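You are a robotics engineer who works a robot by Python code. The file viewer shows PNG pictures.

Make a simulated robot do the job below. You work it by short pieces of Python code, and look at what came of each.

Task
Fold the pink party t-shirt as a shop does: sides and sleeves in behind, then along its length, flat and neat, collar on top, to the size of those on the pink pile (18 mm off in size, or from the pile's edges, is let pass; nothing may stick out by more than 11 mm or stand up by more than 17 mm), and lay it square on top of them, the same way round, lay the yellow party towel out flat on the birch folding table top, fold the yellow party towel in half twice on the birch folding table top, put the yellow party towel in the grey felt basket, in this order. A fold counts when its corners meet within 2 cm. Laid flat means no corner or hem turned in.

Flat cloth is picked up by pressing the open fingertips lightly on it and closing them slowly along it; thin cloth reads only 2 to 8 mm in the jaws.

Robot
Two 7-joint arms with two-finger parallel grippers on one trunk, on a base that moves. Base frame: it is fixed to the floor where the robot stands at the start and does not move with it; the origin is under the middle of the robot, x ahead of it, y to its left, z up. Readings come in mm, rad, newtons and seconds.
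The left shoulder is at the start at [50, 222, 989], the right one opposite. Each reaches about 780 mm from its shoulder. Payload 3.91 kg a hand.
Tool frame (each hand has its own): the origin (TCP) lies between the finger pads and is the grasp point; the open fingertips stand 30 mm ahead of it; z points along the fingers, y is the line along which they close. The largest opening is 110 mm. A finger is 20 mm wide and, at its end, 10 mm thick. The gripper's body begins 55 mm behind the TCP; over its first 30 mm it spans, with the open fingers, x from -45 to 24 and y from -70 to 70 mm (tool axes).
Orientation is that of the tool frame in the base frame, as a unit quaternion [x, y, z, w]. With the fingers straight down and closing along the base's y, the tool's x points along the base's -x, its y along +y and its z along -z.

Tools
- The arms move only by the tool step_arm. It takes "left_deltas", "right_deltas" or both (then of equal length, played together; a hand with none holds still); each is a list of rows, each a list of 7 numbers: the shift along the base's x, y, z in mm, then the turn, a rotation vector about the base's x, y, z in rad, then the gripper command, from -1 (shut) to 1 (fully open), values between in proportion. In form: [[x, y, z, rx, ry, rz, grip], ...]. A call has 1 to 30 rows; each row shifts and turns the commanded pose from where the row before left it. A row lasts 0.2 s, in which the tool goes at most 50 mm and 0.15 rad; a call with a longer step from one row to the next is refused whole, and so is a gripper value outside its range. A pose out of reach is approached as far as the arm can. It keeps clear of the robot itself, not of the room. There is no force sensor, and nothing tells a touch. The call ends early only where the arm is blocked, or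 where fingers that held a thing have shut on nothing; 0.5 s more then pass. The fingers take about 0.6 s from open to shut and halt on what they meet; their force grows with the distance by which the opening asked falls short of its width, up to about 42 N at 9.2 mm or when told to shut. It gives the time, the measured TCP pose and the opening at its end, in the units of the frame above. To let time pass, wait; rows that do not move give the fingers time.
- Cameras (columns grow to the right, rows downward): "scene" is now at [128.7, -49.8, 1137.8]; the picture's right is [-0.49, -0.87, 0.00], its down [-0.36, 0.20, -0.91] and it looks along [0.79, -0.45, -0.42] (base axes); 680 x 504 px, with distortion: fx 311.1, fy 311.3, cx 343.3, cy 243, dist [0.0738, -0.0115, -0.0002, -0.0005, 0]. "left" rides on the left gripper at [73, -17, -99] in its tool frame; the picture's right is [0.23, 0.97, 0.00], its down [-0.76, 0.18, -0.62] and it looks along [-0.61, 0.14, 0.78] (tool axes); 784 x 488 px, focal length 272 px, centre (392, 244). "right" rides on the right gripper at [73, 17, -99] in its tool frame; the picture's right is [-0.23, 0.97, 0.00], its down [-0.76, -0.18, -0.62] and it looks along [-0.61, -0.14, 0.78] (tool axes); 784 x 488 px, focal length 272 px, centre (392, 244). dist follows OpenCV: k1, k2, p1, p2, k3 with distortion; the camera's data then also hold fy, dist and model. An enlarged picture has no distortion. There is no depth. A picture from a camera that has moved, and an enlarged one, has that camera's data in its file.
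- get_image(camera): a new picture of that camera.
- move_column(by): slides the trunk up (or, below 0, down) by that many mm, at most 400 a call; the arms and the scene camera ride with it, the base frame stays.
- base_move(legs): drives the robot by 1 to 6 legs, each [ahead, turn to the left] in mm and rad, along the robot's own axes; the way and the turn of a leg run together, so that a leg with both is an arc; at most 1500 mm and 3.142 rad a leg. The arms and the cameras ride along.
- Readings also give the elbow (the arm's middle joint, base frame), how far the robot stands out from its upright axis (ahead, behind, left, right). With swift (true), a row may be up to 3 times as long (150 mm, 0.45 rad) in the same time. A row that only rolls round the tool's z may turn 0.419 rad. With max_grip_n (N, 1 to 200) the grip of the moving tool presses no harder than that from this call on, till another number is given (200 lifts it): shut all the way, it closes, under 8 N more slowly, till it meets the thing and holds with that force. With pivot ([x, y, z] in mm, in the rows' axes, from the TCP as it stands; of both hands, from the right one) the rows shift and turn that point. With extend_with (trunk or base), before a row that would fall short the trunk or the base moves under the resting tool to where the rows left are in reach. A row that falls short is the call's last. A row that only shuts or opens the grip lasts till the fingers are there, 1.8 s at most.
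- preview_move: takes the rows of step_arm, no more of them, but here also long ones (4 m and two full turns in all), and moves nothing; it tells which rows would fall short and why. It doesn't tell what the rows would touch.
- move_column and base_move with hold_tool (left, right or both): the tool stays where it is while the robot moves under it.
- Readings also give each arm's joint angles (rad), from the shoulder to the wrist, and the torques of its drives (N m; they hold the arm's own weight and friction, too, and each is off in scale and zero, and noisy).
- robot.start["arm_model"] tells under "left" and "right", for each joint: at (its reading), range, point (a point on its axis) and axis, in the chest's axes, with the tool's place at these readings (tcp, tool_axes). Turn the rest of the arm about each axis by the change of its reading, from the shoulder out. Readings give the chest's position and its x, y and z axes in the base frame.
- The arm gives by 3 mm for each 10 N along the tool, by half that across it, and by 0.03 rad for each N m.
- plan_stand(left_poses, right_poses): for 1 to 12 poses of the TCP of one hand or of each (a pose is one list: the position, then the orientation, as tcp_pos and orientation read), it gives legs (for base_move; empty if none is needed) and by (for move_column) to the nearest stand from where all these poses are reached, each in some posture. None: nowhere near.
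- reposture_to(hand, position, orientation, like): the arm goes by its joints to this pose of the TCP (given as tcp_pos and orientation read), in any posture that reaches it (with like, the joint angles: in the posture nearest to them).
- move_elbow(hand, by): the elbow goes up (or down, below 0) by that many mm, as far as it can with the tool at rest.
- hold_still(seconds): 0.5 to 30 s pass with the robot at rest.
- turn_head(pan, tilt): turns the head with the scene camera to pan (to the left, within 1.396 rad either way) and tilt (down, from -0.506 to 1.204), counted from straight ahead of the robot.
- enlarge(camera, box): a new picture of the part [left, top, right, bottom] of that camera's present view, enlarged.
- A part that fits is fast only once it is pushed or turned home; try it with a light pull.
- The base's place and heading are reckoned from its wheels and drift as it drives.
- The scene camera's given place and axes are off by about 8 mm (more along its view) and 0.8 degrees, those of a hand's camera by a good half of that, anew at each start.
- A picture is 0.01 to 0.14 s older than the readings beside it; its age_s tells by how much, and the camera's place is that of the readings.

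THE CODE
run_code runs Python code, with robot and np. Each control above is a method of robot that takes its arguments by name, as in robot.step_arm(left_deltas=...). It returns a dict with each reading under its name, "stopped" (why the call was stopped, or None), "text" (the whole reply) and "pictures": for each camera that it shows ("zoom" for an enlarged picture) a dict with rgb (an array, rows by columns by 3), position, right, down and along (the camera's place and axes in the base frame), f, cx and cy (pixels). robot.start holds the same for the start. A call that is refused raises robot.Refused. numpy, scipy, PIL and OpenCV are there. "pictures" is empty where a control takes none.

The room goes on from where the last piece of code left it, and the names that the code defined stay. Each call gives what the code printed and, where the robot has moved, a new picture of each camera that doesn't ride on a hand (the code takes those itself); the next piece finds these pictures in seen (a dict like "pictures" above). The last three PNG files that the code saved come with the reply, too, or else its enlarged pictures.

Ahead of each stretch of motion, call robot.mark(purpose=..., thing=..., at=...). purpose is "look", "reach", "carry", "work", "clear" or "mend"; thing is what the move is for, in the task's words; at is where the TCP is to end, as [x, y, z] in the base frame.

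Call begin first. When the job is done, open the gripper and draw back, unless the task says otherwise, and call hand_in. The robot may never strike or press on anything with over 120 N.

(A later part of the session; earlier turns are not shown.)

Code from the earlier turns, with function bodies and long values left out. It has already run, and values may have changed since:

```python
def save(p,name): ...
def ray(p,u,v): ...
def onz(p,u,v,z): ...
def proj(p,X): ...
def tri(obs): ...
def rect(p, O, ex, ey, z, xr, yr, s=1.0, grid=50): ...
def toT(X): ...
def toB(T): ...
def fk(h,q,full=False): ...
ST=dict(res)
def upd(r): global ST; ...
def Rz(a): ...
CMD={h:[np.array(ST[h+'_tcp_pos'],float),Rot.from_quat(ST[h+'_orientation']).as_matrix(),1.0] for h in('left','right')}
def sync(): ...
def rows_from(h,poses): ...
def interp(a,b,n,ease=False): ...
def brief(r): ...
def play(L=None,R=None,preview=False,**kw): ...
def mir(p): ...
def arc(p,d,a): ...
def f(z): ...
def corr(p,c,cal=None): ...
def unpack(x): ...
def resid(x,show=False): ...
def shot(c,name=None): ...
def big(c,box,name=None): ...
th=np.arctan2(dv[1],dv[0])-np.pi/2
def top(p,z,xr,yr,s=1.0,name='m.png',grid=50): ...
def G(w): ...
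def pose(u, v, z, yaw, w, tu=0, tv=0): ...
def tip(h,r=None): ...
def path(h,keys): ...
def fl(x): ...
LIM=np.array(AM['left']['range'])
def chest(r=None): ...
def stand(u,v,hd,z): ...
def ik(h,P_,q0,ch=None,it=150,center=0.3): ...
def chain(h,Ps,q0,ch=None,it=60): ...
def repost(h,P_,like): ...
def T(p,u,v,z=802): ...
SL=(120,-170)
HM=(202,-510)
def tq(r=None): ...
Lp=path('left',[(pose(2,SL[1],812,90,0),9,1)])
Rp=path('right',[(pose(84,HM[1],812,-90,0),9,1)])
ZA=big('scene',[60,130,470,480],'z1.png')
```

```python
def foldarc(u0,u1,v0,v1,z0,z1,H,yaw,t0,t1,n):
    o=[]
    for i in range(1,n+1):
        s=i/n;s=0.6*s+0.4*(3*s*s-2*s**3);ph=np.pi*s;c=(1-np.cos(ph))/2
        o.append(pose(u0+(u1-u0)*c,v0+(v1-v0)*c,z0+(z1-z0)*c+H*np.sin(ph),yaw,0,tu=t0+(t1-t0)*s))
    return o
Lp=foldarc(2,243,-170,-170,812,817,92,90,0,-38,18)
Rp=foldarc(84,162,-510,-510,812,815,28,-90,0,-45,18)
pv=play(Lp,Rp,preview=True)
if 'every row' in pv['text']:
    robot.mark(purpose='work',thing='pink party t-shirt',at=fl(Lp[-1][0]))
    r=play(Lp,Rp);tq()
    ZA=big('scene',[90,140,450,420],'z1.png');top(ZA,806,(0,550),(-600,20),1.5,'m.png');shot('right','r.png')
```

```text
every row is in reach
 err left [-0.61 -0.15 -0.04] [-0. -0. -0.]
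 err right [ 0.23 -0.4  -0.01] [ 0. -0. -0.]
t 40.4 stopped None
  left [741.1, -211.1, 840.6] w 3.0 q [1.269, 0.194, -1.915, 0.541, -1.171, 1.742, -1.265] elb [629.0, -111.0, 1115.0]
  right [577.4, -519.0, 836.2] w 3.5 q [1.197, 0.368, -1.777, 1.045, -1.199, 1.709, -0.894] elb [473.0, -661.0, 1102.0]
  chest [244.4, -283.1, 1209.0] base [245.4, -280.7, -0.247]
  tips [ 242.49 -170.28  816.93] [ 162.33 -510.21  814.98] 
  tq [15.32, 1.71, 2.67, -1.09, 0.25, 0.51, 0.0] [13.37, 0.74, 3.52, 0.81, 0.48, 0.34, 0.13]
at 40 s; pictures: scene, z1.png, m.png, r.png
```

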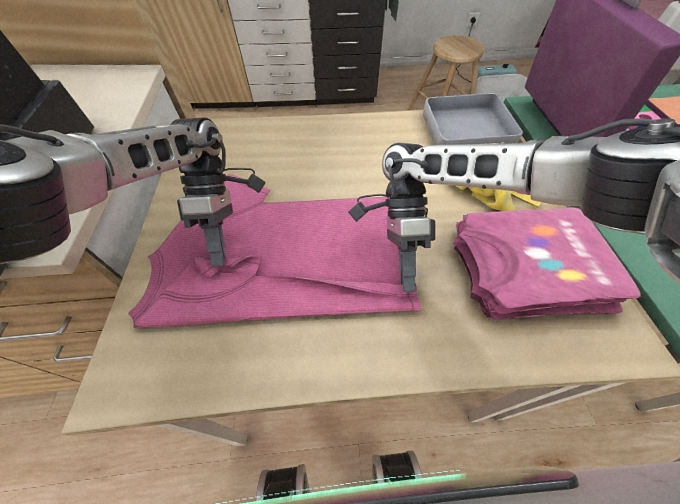

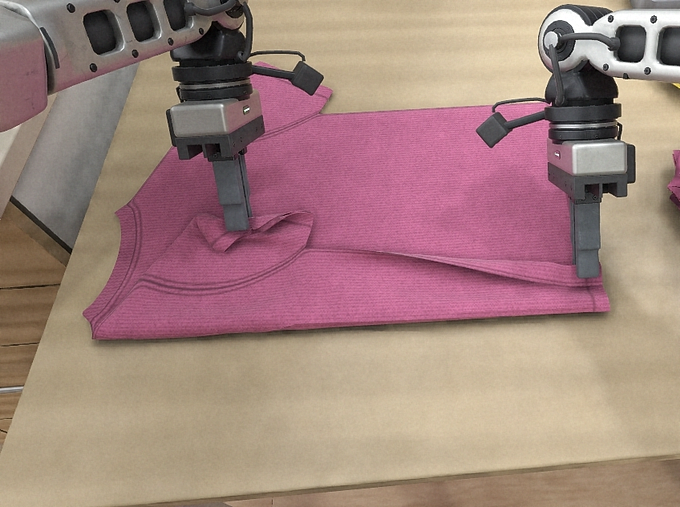

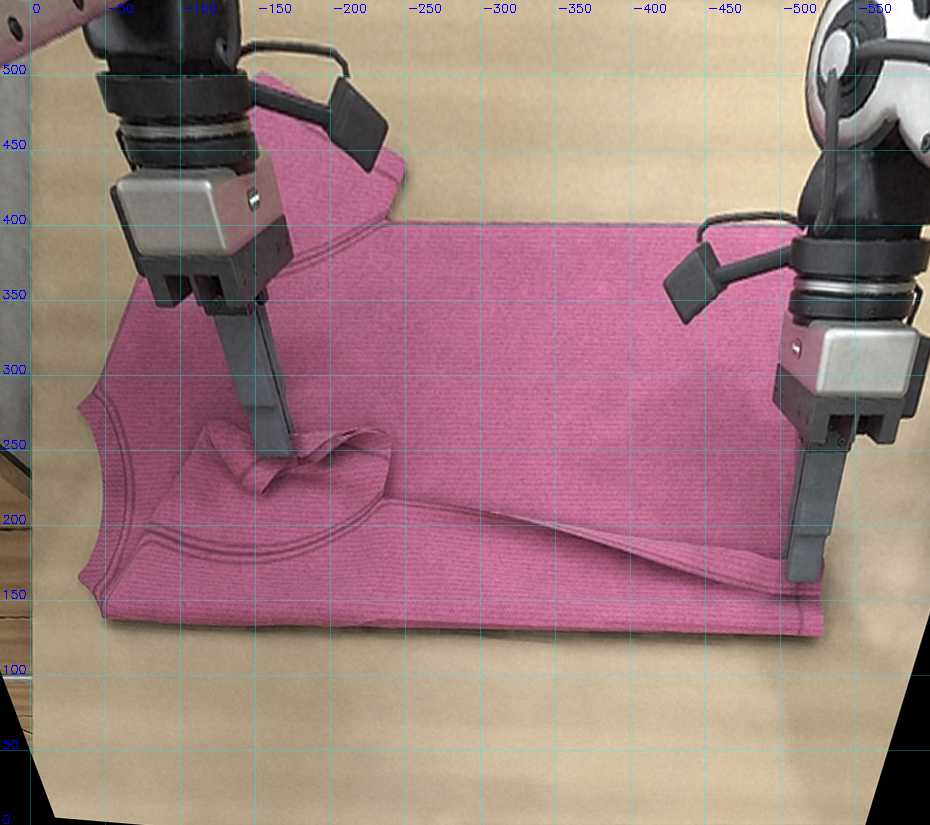

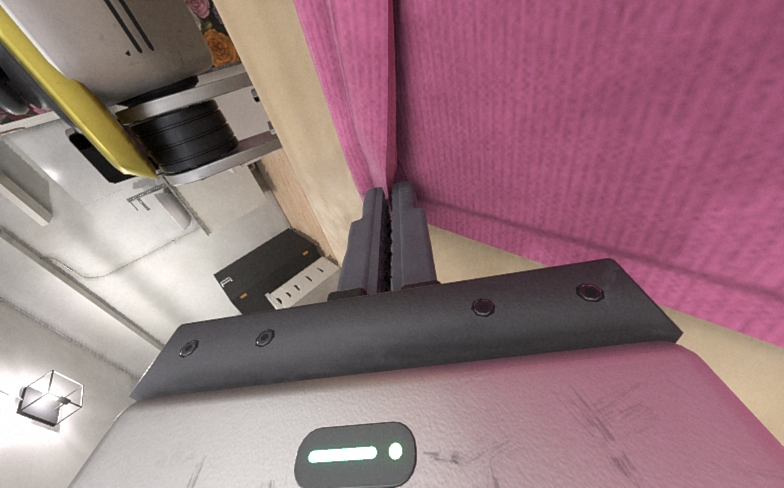

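```python
robot.mark(purpose='work',thing='pink party t-shirt',at=fl(pose(224,-171,816,90,0,tu=-42)[0]))
Lp=path('left',[(pose(224,-171,816,90,0,tu=-42),4)])
Rp=path('right',[(pose(161,-510,814,-90,0,tu=-45),4)])
play(Lp,Rp)
robot.mark(purpose='clear',thing='pink party t-shirt',at=fl(pose(270,-171,880,90,40,tu=-10)[0]))
Lp=path('left',[(pose(224,-171,824,90,26,tu=-42),3),(pose(258,-171,836,90,26,tu=-30),3),(pose(290,-171,900,90,40,tu=0),5)])
Rp=path('right',[(pose(161,-510,822,-90,26,tu=-45),3),(pose(200,-510,832,-90,26,tu=-35),3),(pose(270,-510,900,-90,38,tu=0),5)])
pv=play(Lp,Rp,preview=True)
if 'every row' in pv['text']:
    r=play(Lp,Rp);tq()
    ZA=big('scene',[90,140,450,420],'z1.png');top(ZA,806,(0,550),(-600,20),1.5,'m.png');shot('left','l.png')
```

```text
err left [-0.36 -0.24 -0.09] [ 0. -0. -0.]
 err right [ 0.4  -0.46  0.09] [ 0. -0. -0.]
t 41.5 stopped None
  left [724.3, -207.6, 838.2] w 3.0 q [1.253, 0.208, -1.915, 0.576, -1.155, 1.78, -1.243] elb [628.0, -106.0, 1110.0]
  right [576.6, -518.8, 835.3] w 3.5 q [1.197, 0.37, -1.777, 1.051, -1.201, 1.705, -0.89] elb [472.0, -662.0, 1101.0]
  chest [244.5, -283.0, 1209.0] base [245.4, -280.7, -0.247]
every row is in reach
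 err left [-0.18 -0.32  0.2 ] [-0.01  0.   -0.  ]
 err right [0.37 0.32 0.6 ] [ 0.01 -0.    0.  ]
t 44.4 stopped None
  left [768.8, -219.7, 930.2] w 40.0 q [1.595, 0.644, -1.902, 1.515, -1.525, 1.251, -0.733] elb [629.0, 18.0, 1209.0]
  right [661.3, -541.0, 930.6] w 39.0 q [1.489, 0.616, -1.747, 1.621, -1.649, 1.347, -0.532] elb [446.0, -724.0, 1185.0]
  chest [244.5, -283.1, 1209.0] base [245.4, -280.7, -0.247]
  tips [ 289.85 -171.53  900.2 ] [ 270.33 -509.41  900.6 ] 
  tq [13.07, 0.35, 6.19, -1.03, 0.21, 0.06, -0.05] [12.01, 0.17, 5.49, 0.09, 0.18, -0.07, 0.02]
at 44 s; pictures: scene, z1.png, m.png, l.png
```

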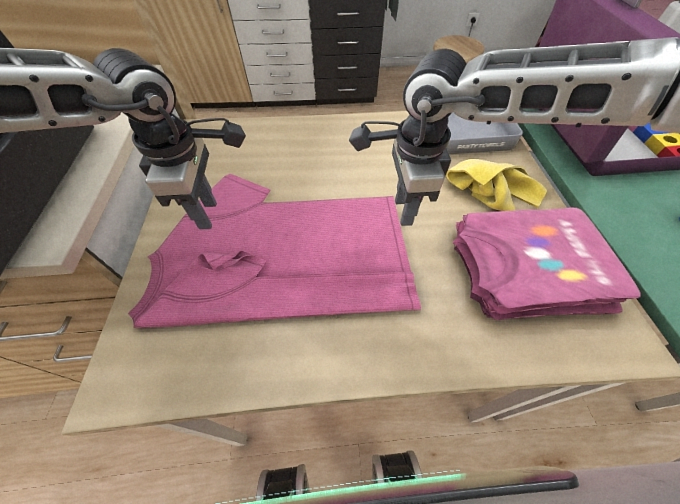

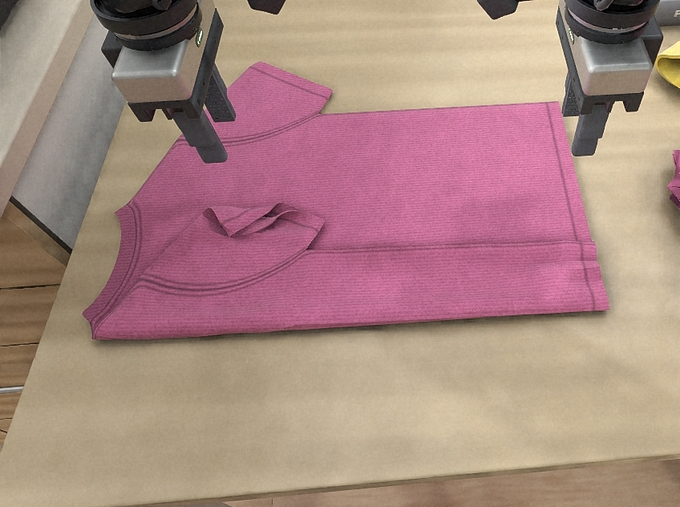

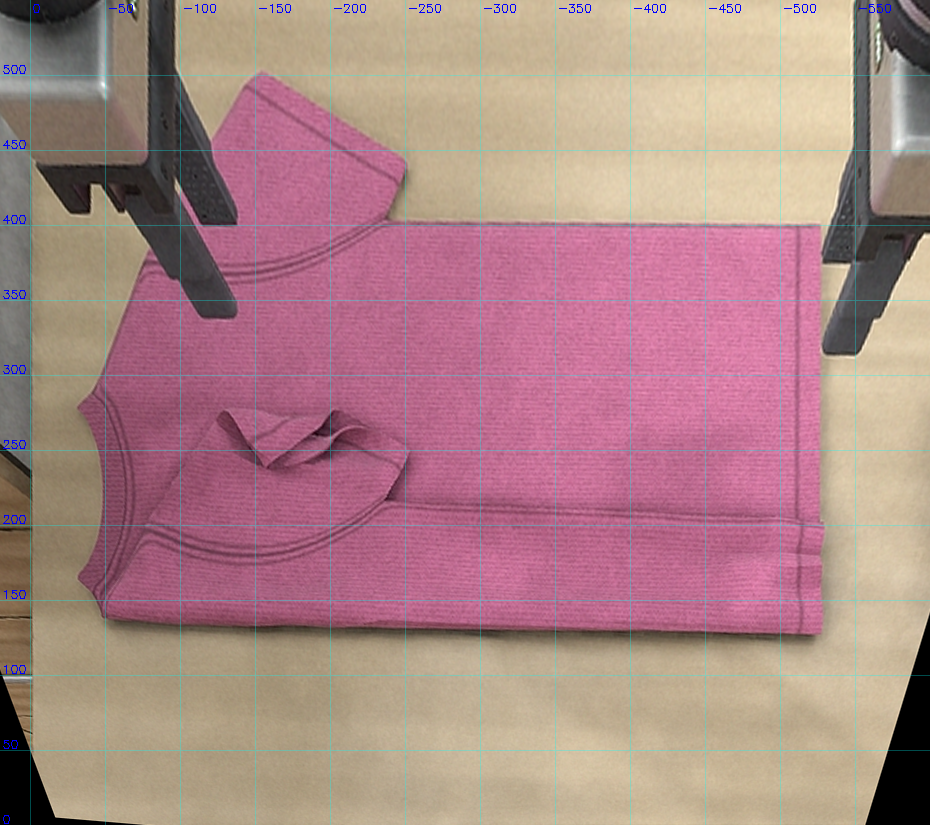

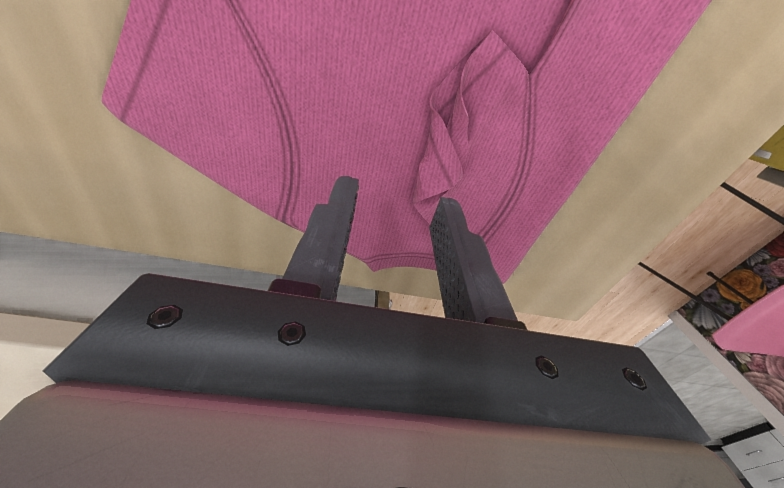

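```python
Za=big('scene',[180,230,290,310],'z1.png');Zb=big('left',[370,10,570,240],'z2.png')
```

```text
at 44 s; pictures: z1.png, z2.png
```

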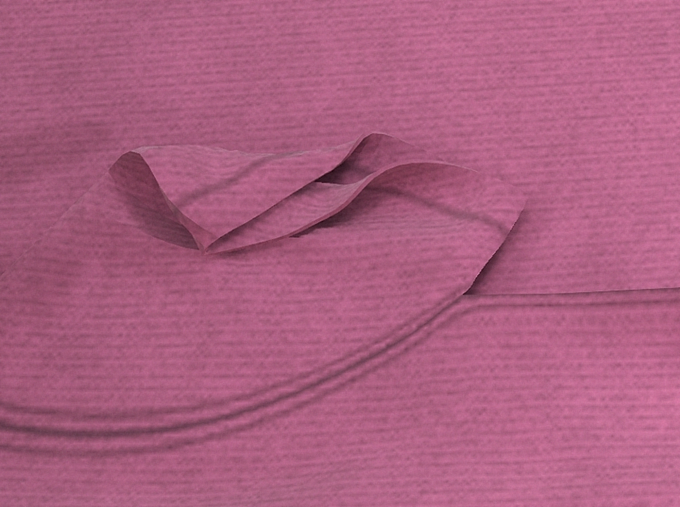

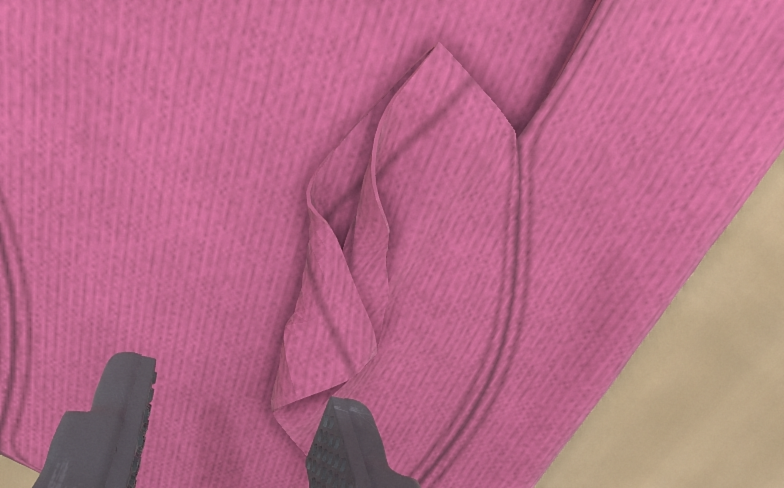

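```python
def TT(*o):
    X,e=tri(o);return np.round(toT(X),1),e
print('tip',TT((Za,205,250),(Zb,376,352)))
print('curl left',TT((Za,133,151),(Zb,277,407)))
print('curl mid',TT((Za,372,133),(Zb,310,200)))
print('curl mid2',TT((Za,400,166),(Zb,373,170)))
print('under',TT((Za,529,199),(Zb,438,43)))
print('pit',TT((Za,466,293),(Zb,517,135)))
```

```text
tip (array([ 232.5, -162.4,  815.1]), [0.5, 0.5])
curl left (array([ 264.8, -136.9,  822.7]), [1.3, 1.3])
curl mid (array([ 272.9, -206.3,  811.8]), [1.0, 1.0])
curl mid2 (array([ 256.6, -218.7,  816.8]), [2.1, 2.1])
under (array([ 248.1, -254.4,  806.9]), [0.8, 0.8])
pit (array([ 214.7, -238.7,  810.2]), [0.7, 0.7])
at 44 s; pictures: none, as the robot has not moved
```

```python
Lp=path('left',[(pose(255,-166,835,90,66),3),(pose(253,-166,811,90,66),2),(pose(300,-164,811,90,66),4),(pose(350,-160,809,90,66),4),(pose(358,-160,870,90,36),3)])
pv=play(Lp,None,preview=True)
if 'every row' in pv['text']:
    robot.mark(purpose='work',thing='pink party t-shirt',at=fl(Lp[-4][0]))
    r=play(Lp,None);tq()
    ZA=big('scene',[90,140,450,420],'z1.png');top(ZA,806,(0,550),(-600,20),1.5,'m.png');shot('left','l.png')
```

```text
every row is in reach
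 err left [ 0.11  0.67 -0.7 ] [ 0.  0. -0.]
t 48.1 stopped None
  left [837.6, -225.9, 899.3] w 36.5 q [1.487, 0.461, -1.866, 1.063, -1.473, 1.244, -0.995] elb [641.1, -35.0, 1180.0]
  right [661.2, -541.0, 930.2] w 39.0 q [1.489, 0.614, -1.747, 1.621, -1.648, 1.347, -0.534] elb [446.0, -724.0, 1184.0]
  chest [244.6, -283.1, 1208.7] base [245.4, -280.7, -0.247]
  tips [ 357.93 -159.32  869.3 ] [ 270.17 -509.53  900.2 ] 
  tq [15.21, 0.77, 5.5, -0.92, 0.2, 0.07, 0.02] [12.65, 0.2, 5.41, 0.17, 0.15, -0.1, 0.13]
at 48 s; pictures: scene, z1.png, m.png, l.png
```

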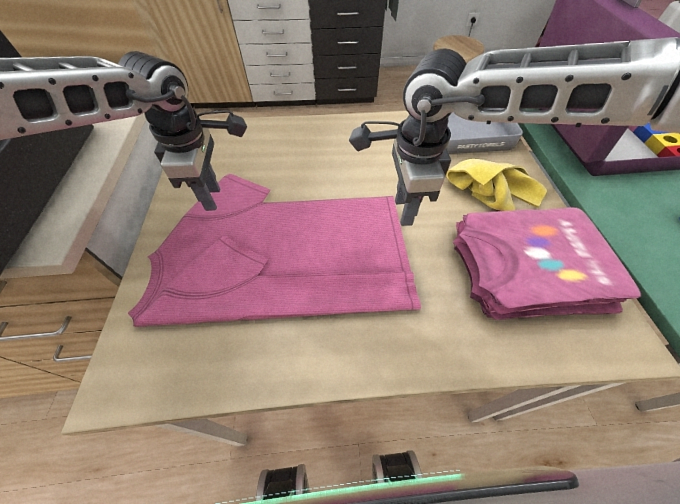

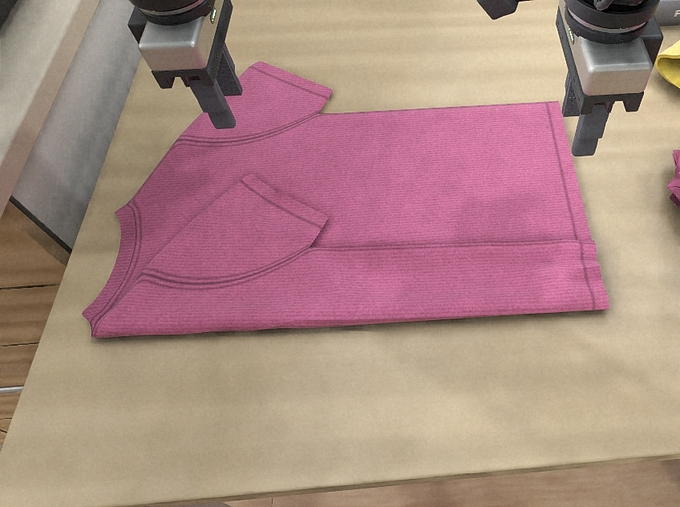

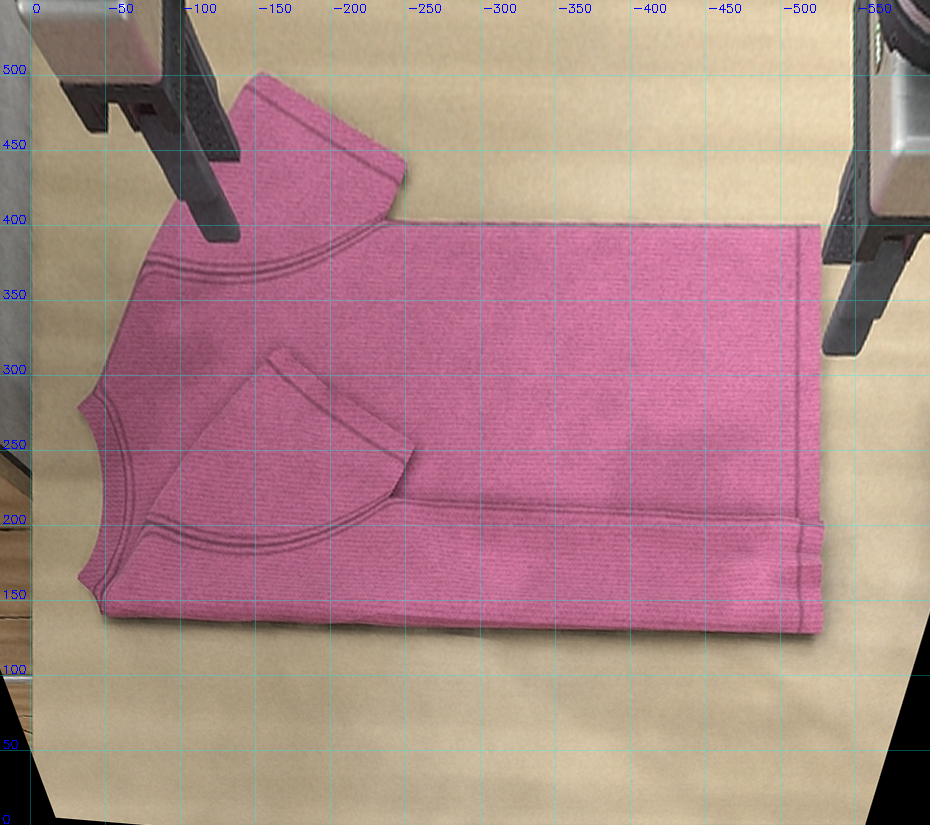

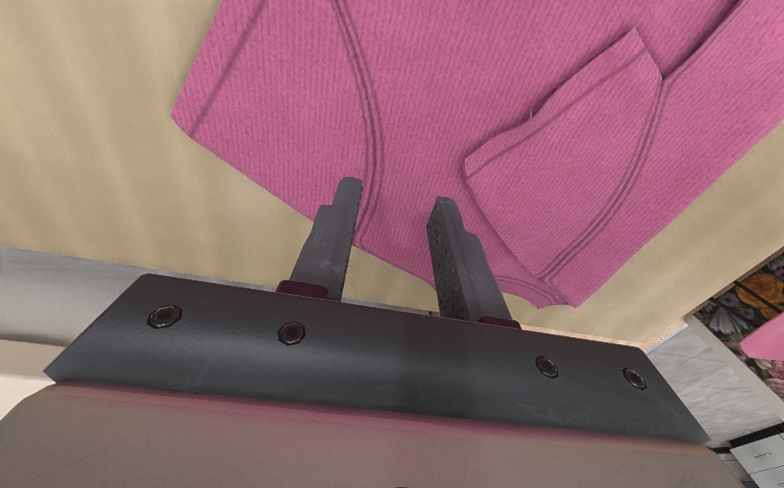

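```python
robot.mark(purpose='reach',thing='pink party t-shirt',at=fl(pose(470,-170,806,90,34)[0]))
def drive(legs,**kw):
    g={h:CMD[h][2] for h in CMD};r=upd(robot.base_move(legs=legs,**kw));sync();brief(r)
    print('  stand',toT([*r['robot x, y, heading'][:2],0]),np.degrees(r['robot x, y, heading'][2]-th));return r
drive([[85,0]])
Lp=path('left',[(pose(470,-170,835,90,34),4,1)]);Rp=path('right',[(pose(380,-512,835,-90,34),4,1)])
pv=play(Lp,Rp,preview=True)
if 'every row' in pv['text']:
    r=play(Lp,Rp);tq()
    ZA=big('scene',[70,170,500,480],'z1.png');top(ZA,802,(50,550),(-600,20),1.5,'m.png')
    top(shot('left'),802,(350,550),(-280,-80),3,'l.png');top(shot('right'),802,(280,480),(-600,-400),3,'r.png')
```

```text
t 49.4 stopped None
  left [918.2, -247.9, 899.2] w 36.5 q [1.487, 0.461, -1.866, 1.063, -1.473, 1.244, -0.993] elb [722.0, -56.0, 1180.0]
  right [741.6, -562.1, 930.0] w 39.0 q [1.489, 0.614, -1.747, 1.621, -1.648, 1.347, -0.534] elb [526.0, -744.0, 1184.0]
  chest [325.6, -303.5, 1208.7] base [321.4, -303.9, -0.247]
  stand [-119.84 -369.74    0.  ] 1.024826591731288
every row is in reach
 err left [0.13 0.04 0.2 ] [ 0.  0. -0.]
 err right [ 0.53 -0.95  0.4 ] [ 0.  0. -0.]
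t 51.0 stopped None
  left [943.1, -265.5, 865.2] w 33.5 q [1.388, 0.284, -1.841, 0.723, -1.443, 1.227, -1.148] elb [721.0, -108.0, 1150.0]
  right [767.1, -573.0, 865.4] w 33.0 q [1.368, 0.525, -1.773, 1.389, -1.693, 1.241, -0.649] elb [540.0, -724.0, 1151.0]
  chest [325.6, -303.5, 1208.7] base [321.8, -304.0, -0.247]
  tips [ 470.07 -169.89  835.2 ] [ 380.7  -512.65  835.4 ] 
  tq [16.09, 1.6, 3.98, -0.96, 0.13, -0.05, 0.02] [12.82, -0.17, 5.08, 0.19, 0.23, -0.17, 0.09]
at 51 s; pictures: scene, m.png, l.png, r.png
```

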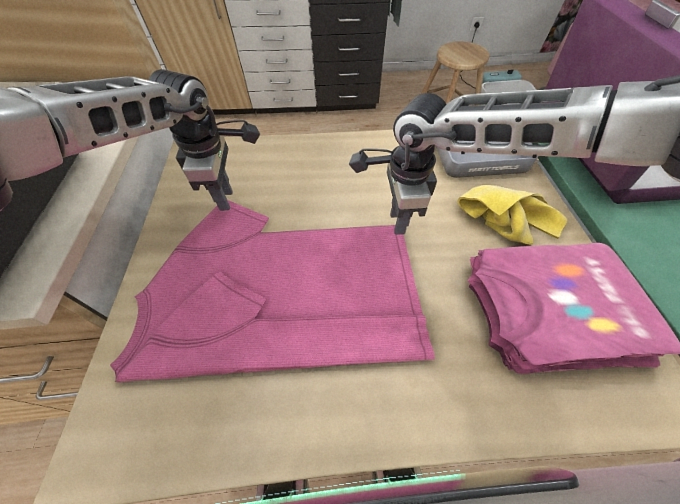

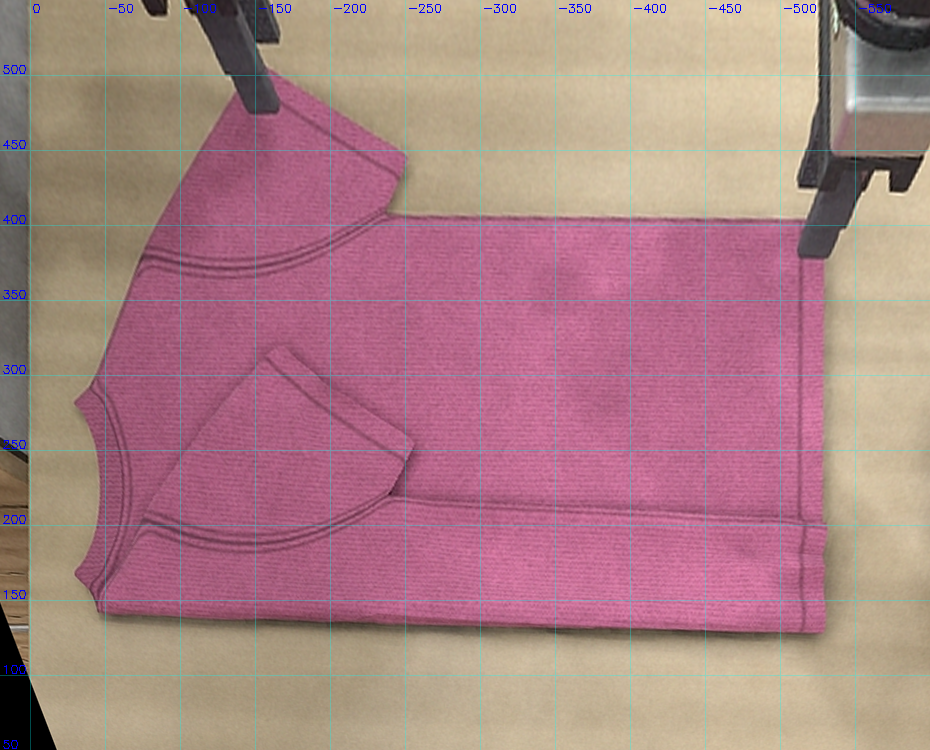

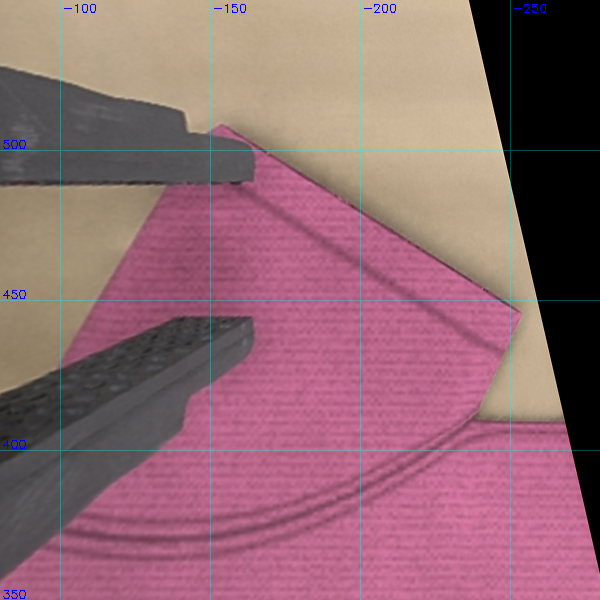

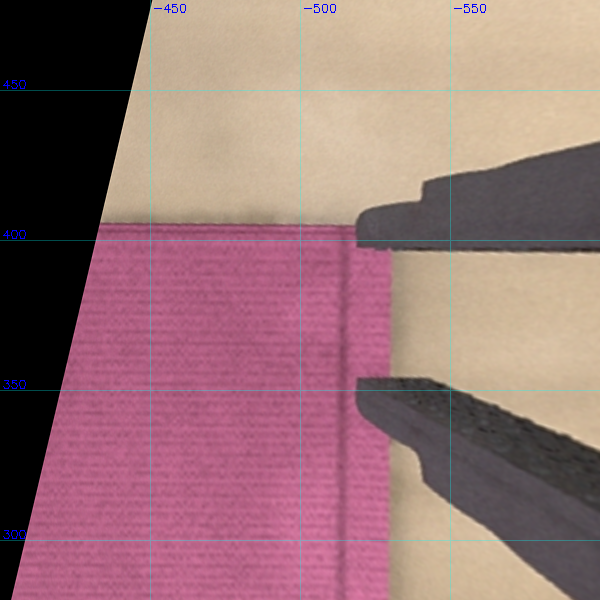

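```python
robot.mark(purpose='reach',thing='pink party t-shirt',at=fl(pose(473,-171,800,90,34)[0]))
Lp=path('left',[(pose(473,-171,807,90,34),2),(pose(473,-171,799.5,90,34),2),(pose(472.5,-171,799.5,90,34),1),(pose(458,-171,800,90,0),8),(pose(457.5,-171,800.5,90,0),3),(pose(456,-171,813,90,0),2)])
Rp=path('right',[(pose(382,-513,807,-90,34),2),(pose(382,-513,799.5,-90,34),2),(pose(381.5,-513,799.5,-90,34),1),(pose(367,-513,800,-90,0),8),(pose(366.5,-513,800.5,-90,0),3),(pose(365,-513,813,-90,0),2)])
r=play(Lp,Rp);tq()
ZA=big('scene',[70,170,500,480]);top(ZA,802,(50,550),(-600,20),1.5,'m.png')
big('left',[200,50,600,300],'l.png');big('right',[200,50,600,300],'r.png');
```

```text
err left [0.51 0.24 0.8 ] [-0.  0. -0.]
 err right [0.27 0.09 0.5 ] [-0. -0. -0.]
t 55.2 stopped None
  left [929.7, -262.6, 843.8] w 2.8 q [1.356, 0.318, -1.852, 0.794, -1.468, 1.182, -1.101] elb [719.0, -97.0, 1142.0]
  right [752.1, -569.0, 843.5] w 5.0 q [1.328, 0.539, -1.794, 1.433, -1.744, 1.201, -0.604] elb [535.0, -726.0, 1140.0]
  chest [325.6, -303.5, 1208.7] base [321.8, -304.0, -0.247]
  tips [ 456.35 -170.73  813.8 ] [ 365.28 -512.88  813.5 ] 
  tq [16.01, 1.61, 4.24, -0.81, 0.11, -0.08, 0.02] [12.81, -0.26, 4.94, 0.39, 0.16, -0.13, 0.04]
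at 55 s; pictures: scene, m.png, l.png, r.png
```

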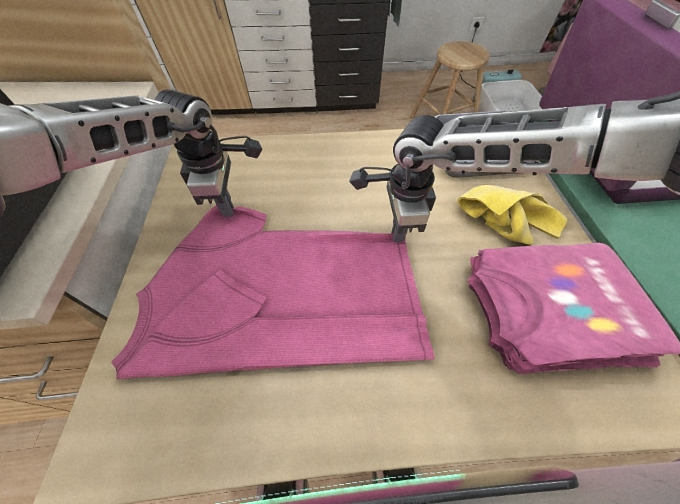

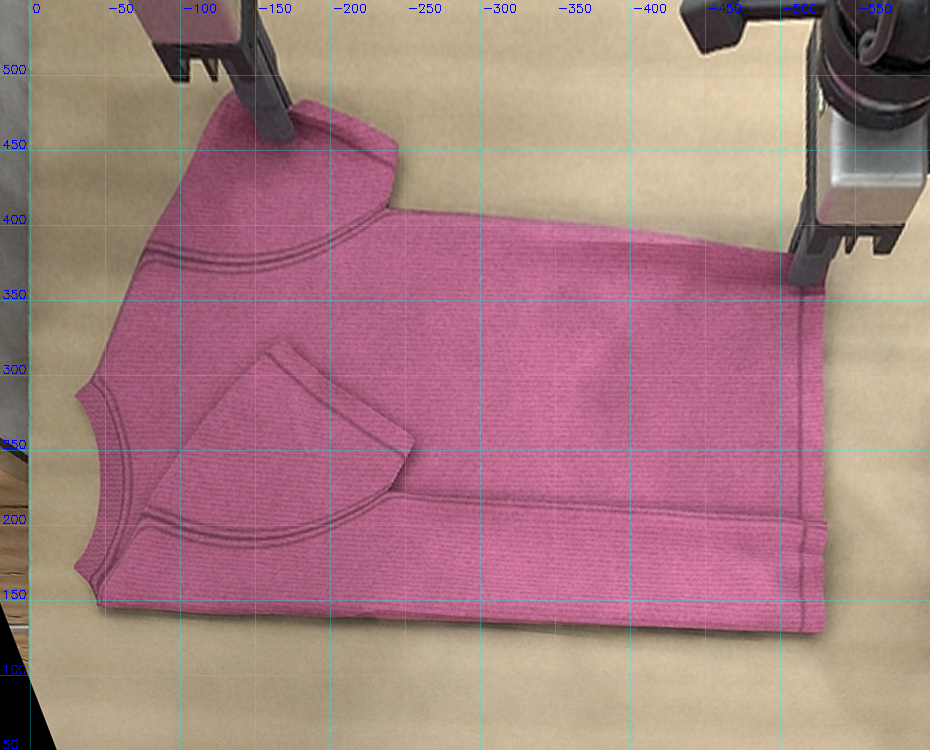

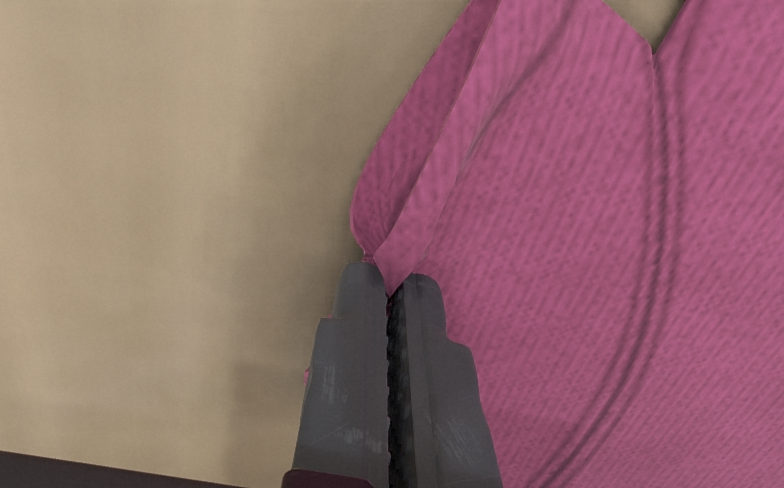

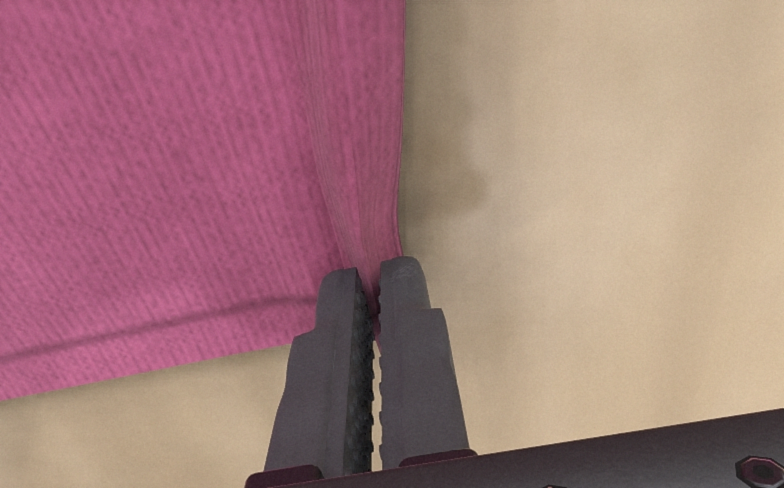

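```python
Lp=foldarc(456,230,-171,-166,813,821,85,90,0,47,18)
Rp=foldarc(365,286,-513,-511,813,815,26,-90,0,45,18)
pv=play(Lp,Rp,preview=True)
if 'every row' in pv['text']:
    robot.mark(purpose='work',thing='pink party t-shirt',at=fl(Lp[-1][0]))
    r=play(Lp,Rp);tq()
    ZA=big('scene',[70,190,480,450],'z1.png');top(ZA,807,(50,450),(-600,20),1.5,'m.png');shot('left','l.png')
```

```text
left hand would fall short: row 14, 15, 16, 17, 18 (row 14: joint 5 at its end (1 is at the shoulder); short by 11.0 mm and 0.035 rad; another posture of the arm reaches the last pose; with extend_with the robot looks for a place from which the rows are in reach)
right hand would fall short: row 16, 17, 18 (row 16: joint 3, 5 at its end (1 is at the shoulder); short by 4.0 mm and 0.035 rad; another posture of the arm reaches the last pose; with extend_with the robot looks for a place from which the rows are in reach)
at 55 s; pictures: scene
```

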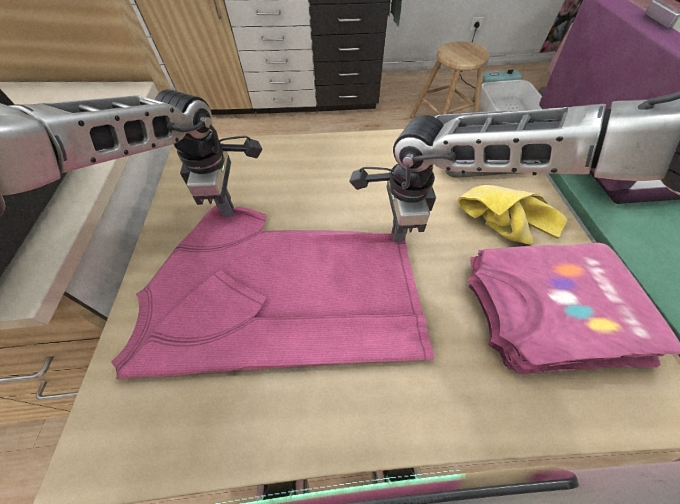

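```python
def worst(h,Ps,q0,ch,it=25):
    q=ik(h,Ps[0],q0,ch,100)[0];w=0;mm=9
    for P_ in Ps:
        q,e1,e2,el=ik(h,P_,q,ch,it);w=max(w,e1+100*e2);m=np.minimum(q-LIM[:,0],LIM[:,1]-q)
        if m.min()<mm:mm=m.min();j=m.argmin()+1
    return round(w,1),round(mm,2),j,np.round(q,2)
c,A=chest()
for dz in(0,-80,-130,-170):
  for t1 in(30,38,46):
    Lq=foldarc(456,222,-171,-166,813,821,85,90,0,t1,9)+[pose(185,-166,835,90,26,tu=t1-20)];Rq=foldarc(365,282,-513,-511,813,815,26,-90,0,t1,9)
    ch=(c+[0,0,dz],A)
    print(dz,t1,worst('left',Lq,ST['left_joint angles'],ch),worst('right',Rq,ST['right_joint angles'],ch))
```

```text
0 30 (np.float64(12.0), np.float64(0.0), np.int64(5), array([ 1.03,  1.04, -1.67,  2.33, -2.34,  1.33, -0.18])) (np.float64(0.0), np.float64(0.12), np.int64(5), array([ 1.15,  0.77, -1.9 ,  2.13, -2.74,  1.27,  0.14]))
0 38 (np.float64(83.5), np.float64(0.0), np.int64(5), array([ 1.01,  1.06, -1.75,  2.4 , -2.58,  1.32, -0.07])) (np.float64(21.6), np.float64(0.0), np.int64(5), array([ 1.26,  0.7 , -2.13,  2.15, -2.86,  1.3 ,  0.38]))
0 46 (np.float64(147.3), np.float64(0.0), np.int64(5), array([ 1.  ,  1.07, -1.86,  2.45, -2.85,  1.32,  0.06])) (np.float64(48.1), np.float64(0.0), np.int64(5), array([ 1.5 ,  0.41, -2.55,  2.16, -2.86,  1.38,  0.86]))
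-80 30 (np.float64(7.3), np.float64(0.0), np.int64(4), array([ 1.3 ,  1.09, -1.64,  2.47, -2.07,  1.45, -0.17])) (np.float64(0.0), np.float64(0.21), np.int64(4), array([ 1.35,  0.82, -1.85,  2.3 , -2.52,  1.38,  0.11]))
-80 38 (np.float64(32.7), np.float64(0.0), np.int64(4), array([ 1.25,  1.12, -1.68,  2.51, -2.3 ,  1.44, -0.08])) (np.float64(0.0), np.float64(0.11), np.int64(5), array([ 1.34,  0.8 , -1.95,  2.35, -2.75,  1.42,  0.23]))
-80 46 (np.float64(100.0), np.float64(0.0), np.int64(4), array([ 1.27,  1.14, -1.82,  2.51, -2.56,  1.44,  0.03])) (np.float64(21.8), np.float64(0.0), np.int64(5), array([ 1.49,  0.69, -2.23,  2.37, -2.86,  1.47,  0.49]))
-130 30 (np.float64(42.4), np.float64(0.0), np.int64(4), array([ 1.53,  1.1 , -1.66,  2.51, -1.86,  1.48, -0.16])) (np.float64(0.0), np.float64(0.14), np.int64(4), array([ 1.52,  0.83, -1.83,  2.37, -2.34,  1.42,  0.1 ]))
-130 38 (np.float64(74.1), np.float64(0.0), np.int64(4), array([ 1.47,  1.14, -1.66,  2.51, -2.06,  1.49, -0.08])) (np.float64(0.0), np.float64(0.08), np.int64(4), array([ 1.48,  0.83, -1.9 ,  2.43, -2.58,  1.47,  0.2 ]))
-130 46 (np.float64(99.4), np.float64(0.0), np.int64(4), array([ 1.46,  1.19, -1.74,  2.51, -2.3 ,  1.49, -0.  ])) (np.float64(0.0), np.float64(0.04), np.int64(4), array([ 1.51,  0.78, -2.05,  2.47, -2.8 ,  1.52,  0.35]))
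-170 30 (np.float64(57.9), np.float64(0.0), np.int64(4), array([ 1.72,  1.1 , -1.67,  2.51, -1.67,  1.51, -0.17])) (np.float64(0.0), np.float64(0.11), np.int64(4), array([ 1.66,  0.84, -1.81,  2.4 , -2.19,  1.44,  0.09]))
-170 38 (np.float64(100.4), np.float64(0.0), np.int64(4), array([ 1.67,  1.15, -1.64,  2.51, -1.85,  1.51, -0.09])) (np.float64(0.0), np.float64(0.04), np.int64(4), array([ 1.64,  0.83, -1.88,  2.48, -2.41,  1.48,  0.2 ]))
-170 46 (np.float64(134.5), np.float64(0.0), np.int64(4), array([ 1.61,  1.21, -1.65,  2.51, -2.06,  1.52, -0.03])) (np.float64(8.7), np.float64(0.0), np.int64(4), array([ 1.62,  0.8 , -1.98,  2.51, -2.64,  1.55,  0.31]))
at 55 s; pictures: none, as the robot has not moved
```

```python
Lp=foldarc(456,228,-171,-166,813,818,85,90,0,15,18)
Rp=foldarc(365,286,-513,-511,813,813,26,-90,0,27,18)
pv=play(Lp,Rp,preview=True)
if 'every row' in pv['text']:
    robot.mark(purpose='work',thing='pink party t-shirt',at=fl(Lp[-1][0]))
    r=play(Lp,Rp);tq()
    ZA=big('scene',[70,190,480,450],'z1.png');top(ZA,807,(50,450),(-600,20),1.5,'m.png');shot('left','l.png')
```

```text
every row is in reach
 err left [ 0.34 -0.31  0.22] [ 0. -0. -0.]
 err right [0.44 0.21 0.87] [ 0. -0. -0.]
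t 59.3 stopped None
  left [703.3, -196.6, 847.2] w 2.8 q [1.407, 0.909, -2.117, 2.201, -2.388, 1.093, -0.009] elb [670.0, 70.0, 1167.0]
  right [663.4, -542.7, 840.6] w 4.8 q [1.234, 0.744, -1.958, 2.089, -2.634, 1.211, 0.138] elb [483.0, -766.0, 1126.0]
  chest [325.5, -303.5, 1209.7] base [321.8, -304.0, -0.247]
  tips [ 228.4  -166.15  818.22] [ 286.34 -510.59  813.86] 
  tq [8.55, 1.95, 4.79, 1.99, -0.2, -0.02, 0.0] [8.98, 0.66, 4.22, 1.46, -0.12, -0.15, 0.06]
at 59 s; pictures: scene, z1.png, m.png, l.png
```

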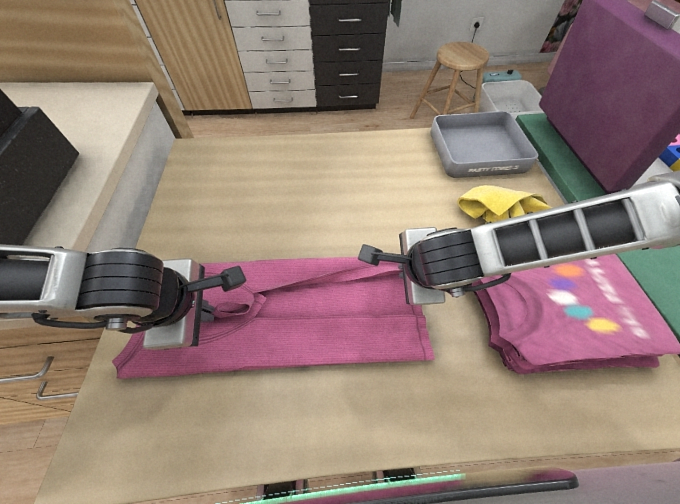

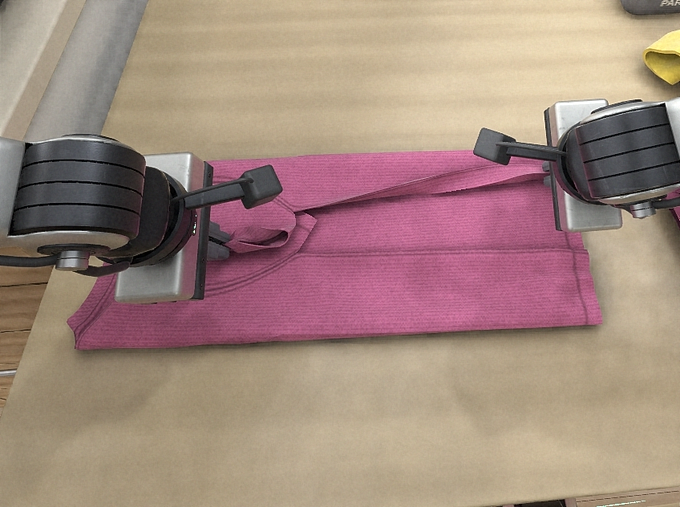

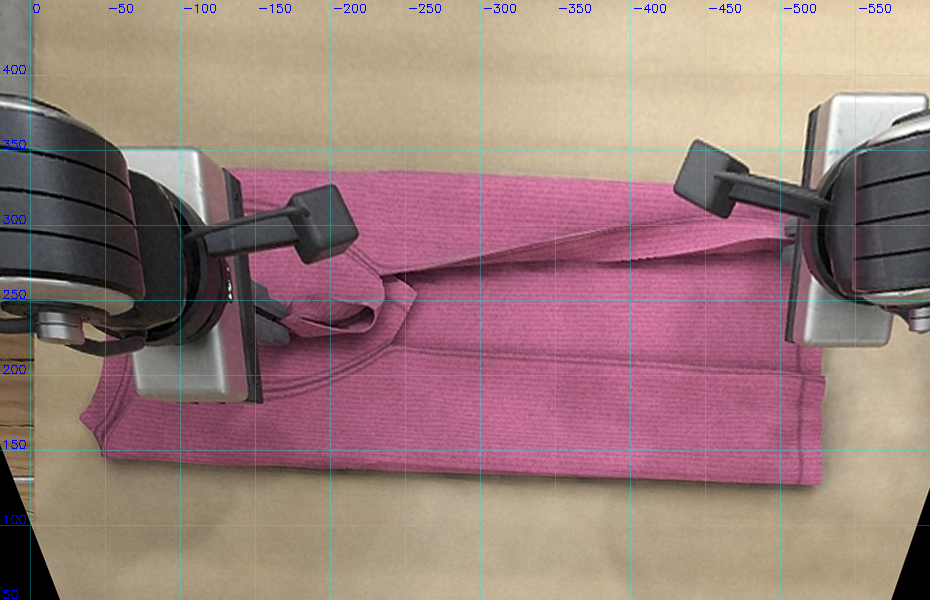

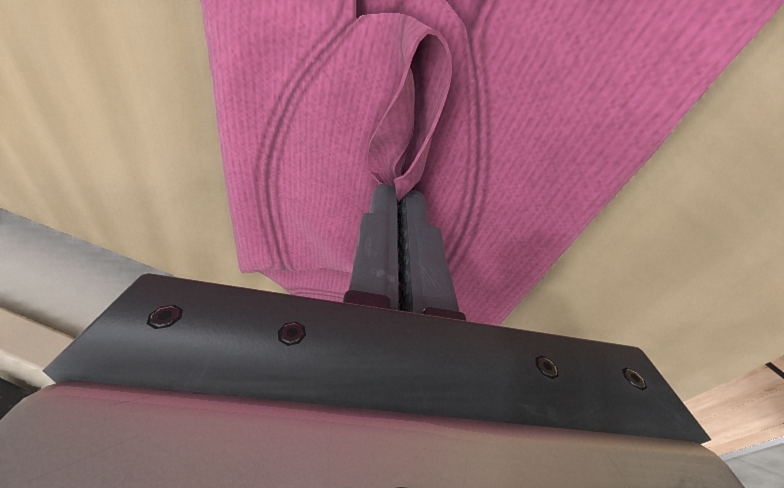

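```python
robot.mark(purpose='work',thing='pink party t-shirt',at=fl(pose(232,-163,822,90,70)[0]))
Lp=path('left',[(pose(228,-165,823,90,30,tu=10),3),(pose(232,-163,822,90,70,tu=0),3)])
Rp=path('right',[(pose(283,-511,819,-90,22,tu=25),3),(pose(277,-511,821,-90,46,tu=5),3)])
r=play(Lp,Rp);tq()
Za=big('left',[180,0,620,320],'l.png');Zb=big('right',[180,0,620,320],'r.png');ZA=big('scene',[70,190,480,450],'z1.png')
```

```text
err left [ 0.8  -0.62  0.6 ] [-0. -0.  0.]
 err right [-0.1   0.64  1.01] [ 0.01  0.   -0.  ]
t 60.9 stopped None
  left [715.9, -197.1, 852.6] w 69.8 q [1.504, 0.845, -2.103, 2.019, -1.892, 1.072, -0.318] elb [684.0, 53.0, 1185.0]
  right [664.8, -542.8, 851.9] w 46.5 q [1.339, 0.707, -1.876, 1.915, -1.998, 1.187, -0.225] elb [499.0, -762.0, 1148.0]
  chest [325.4, -303.6, 1209.1] base [321.8, -304.0, -0.247]
  tips [ 232.99 -163.51  822.6 ] [ 276.67 -510.24  822.01] 
  tq [10.29, 1.18, 5.27, 1.19, 0.06, 0.02, 0.03] [10.48, 1.37, 5.03, 1.34, -0.03, -0.25, 0.04]
at 61 s; pictures: scene, l.png, r.png, z1.png
```

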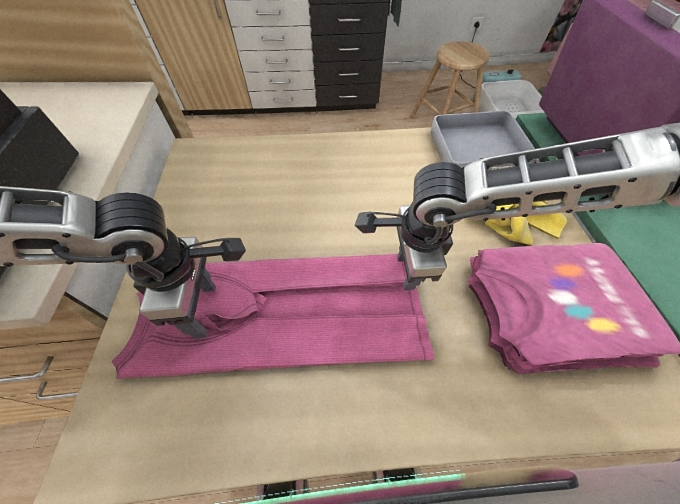

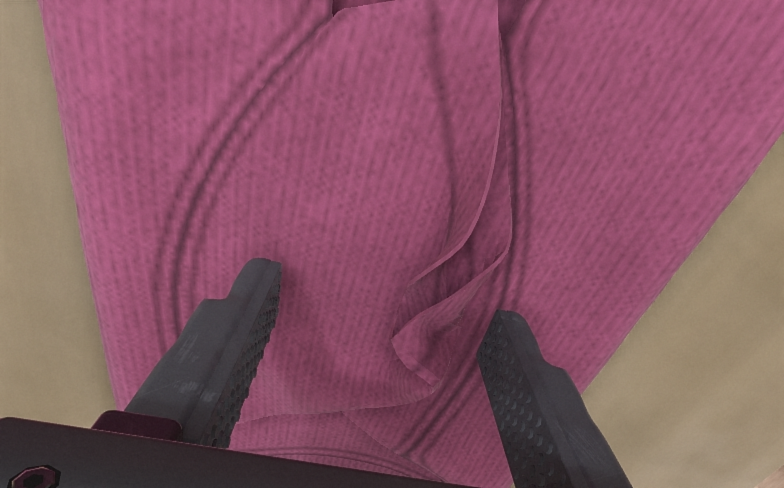

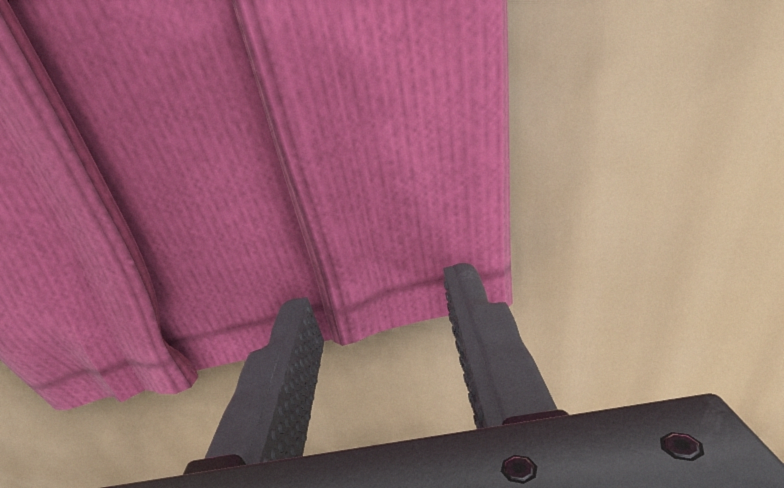

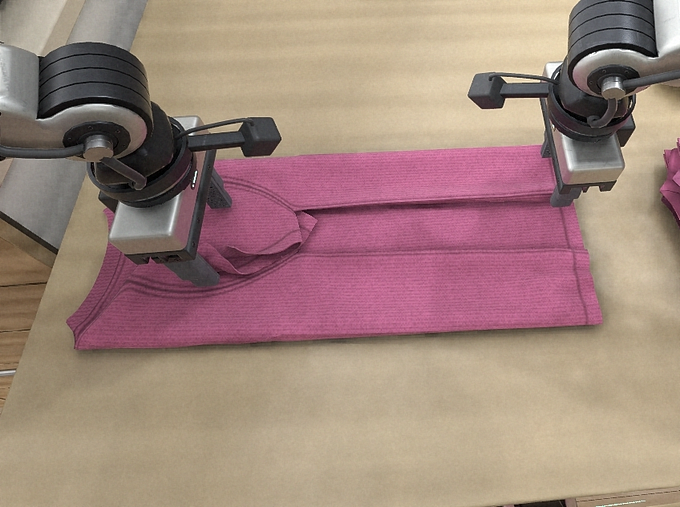

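```python
Lp=path('left',[(pose(222,-162,815,90,70),2),(pose(160,-162,814,90,70),5),(pose(116,-160,812,90,70),4),(pose(108,-160,880,90,70),3)])
Rp=path('right',[(pose(277,-520,890,-90,46),5,1),(pose(277,-520,890,-90,46),9)])
pv=play(Lp,Rp,preview=True)
if 'every row' in pv['text']:
    robot.mark(purpose='work',thing='pink party t-shirt',at=fl(Lp[-4][0]))
    r=play(Lp,Rp);tq()
    S5=shot('scene');ZA=big('scene',[70,190,480,450],'z1.png');top(ZA,807,(50,450),(-600,20),1.5,'m.png');L5=shot('left','l.png')
```

```text
left hand would fall short: row 14 (row 14: joint 4 at its end (1 is at the shoulder); short by 16.0 mm and 0.0 rad; the last pose is in reach with the trunk moved by -250.0 mm; with extend_with the robot looks for a place from which the rows are in reach)
at 61 s; pictures: scene
```

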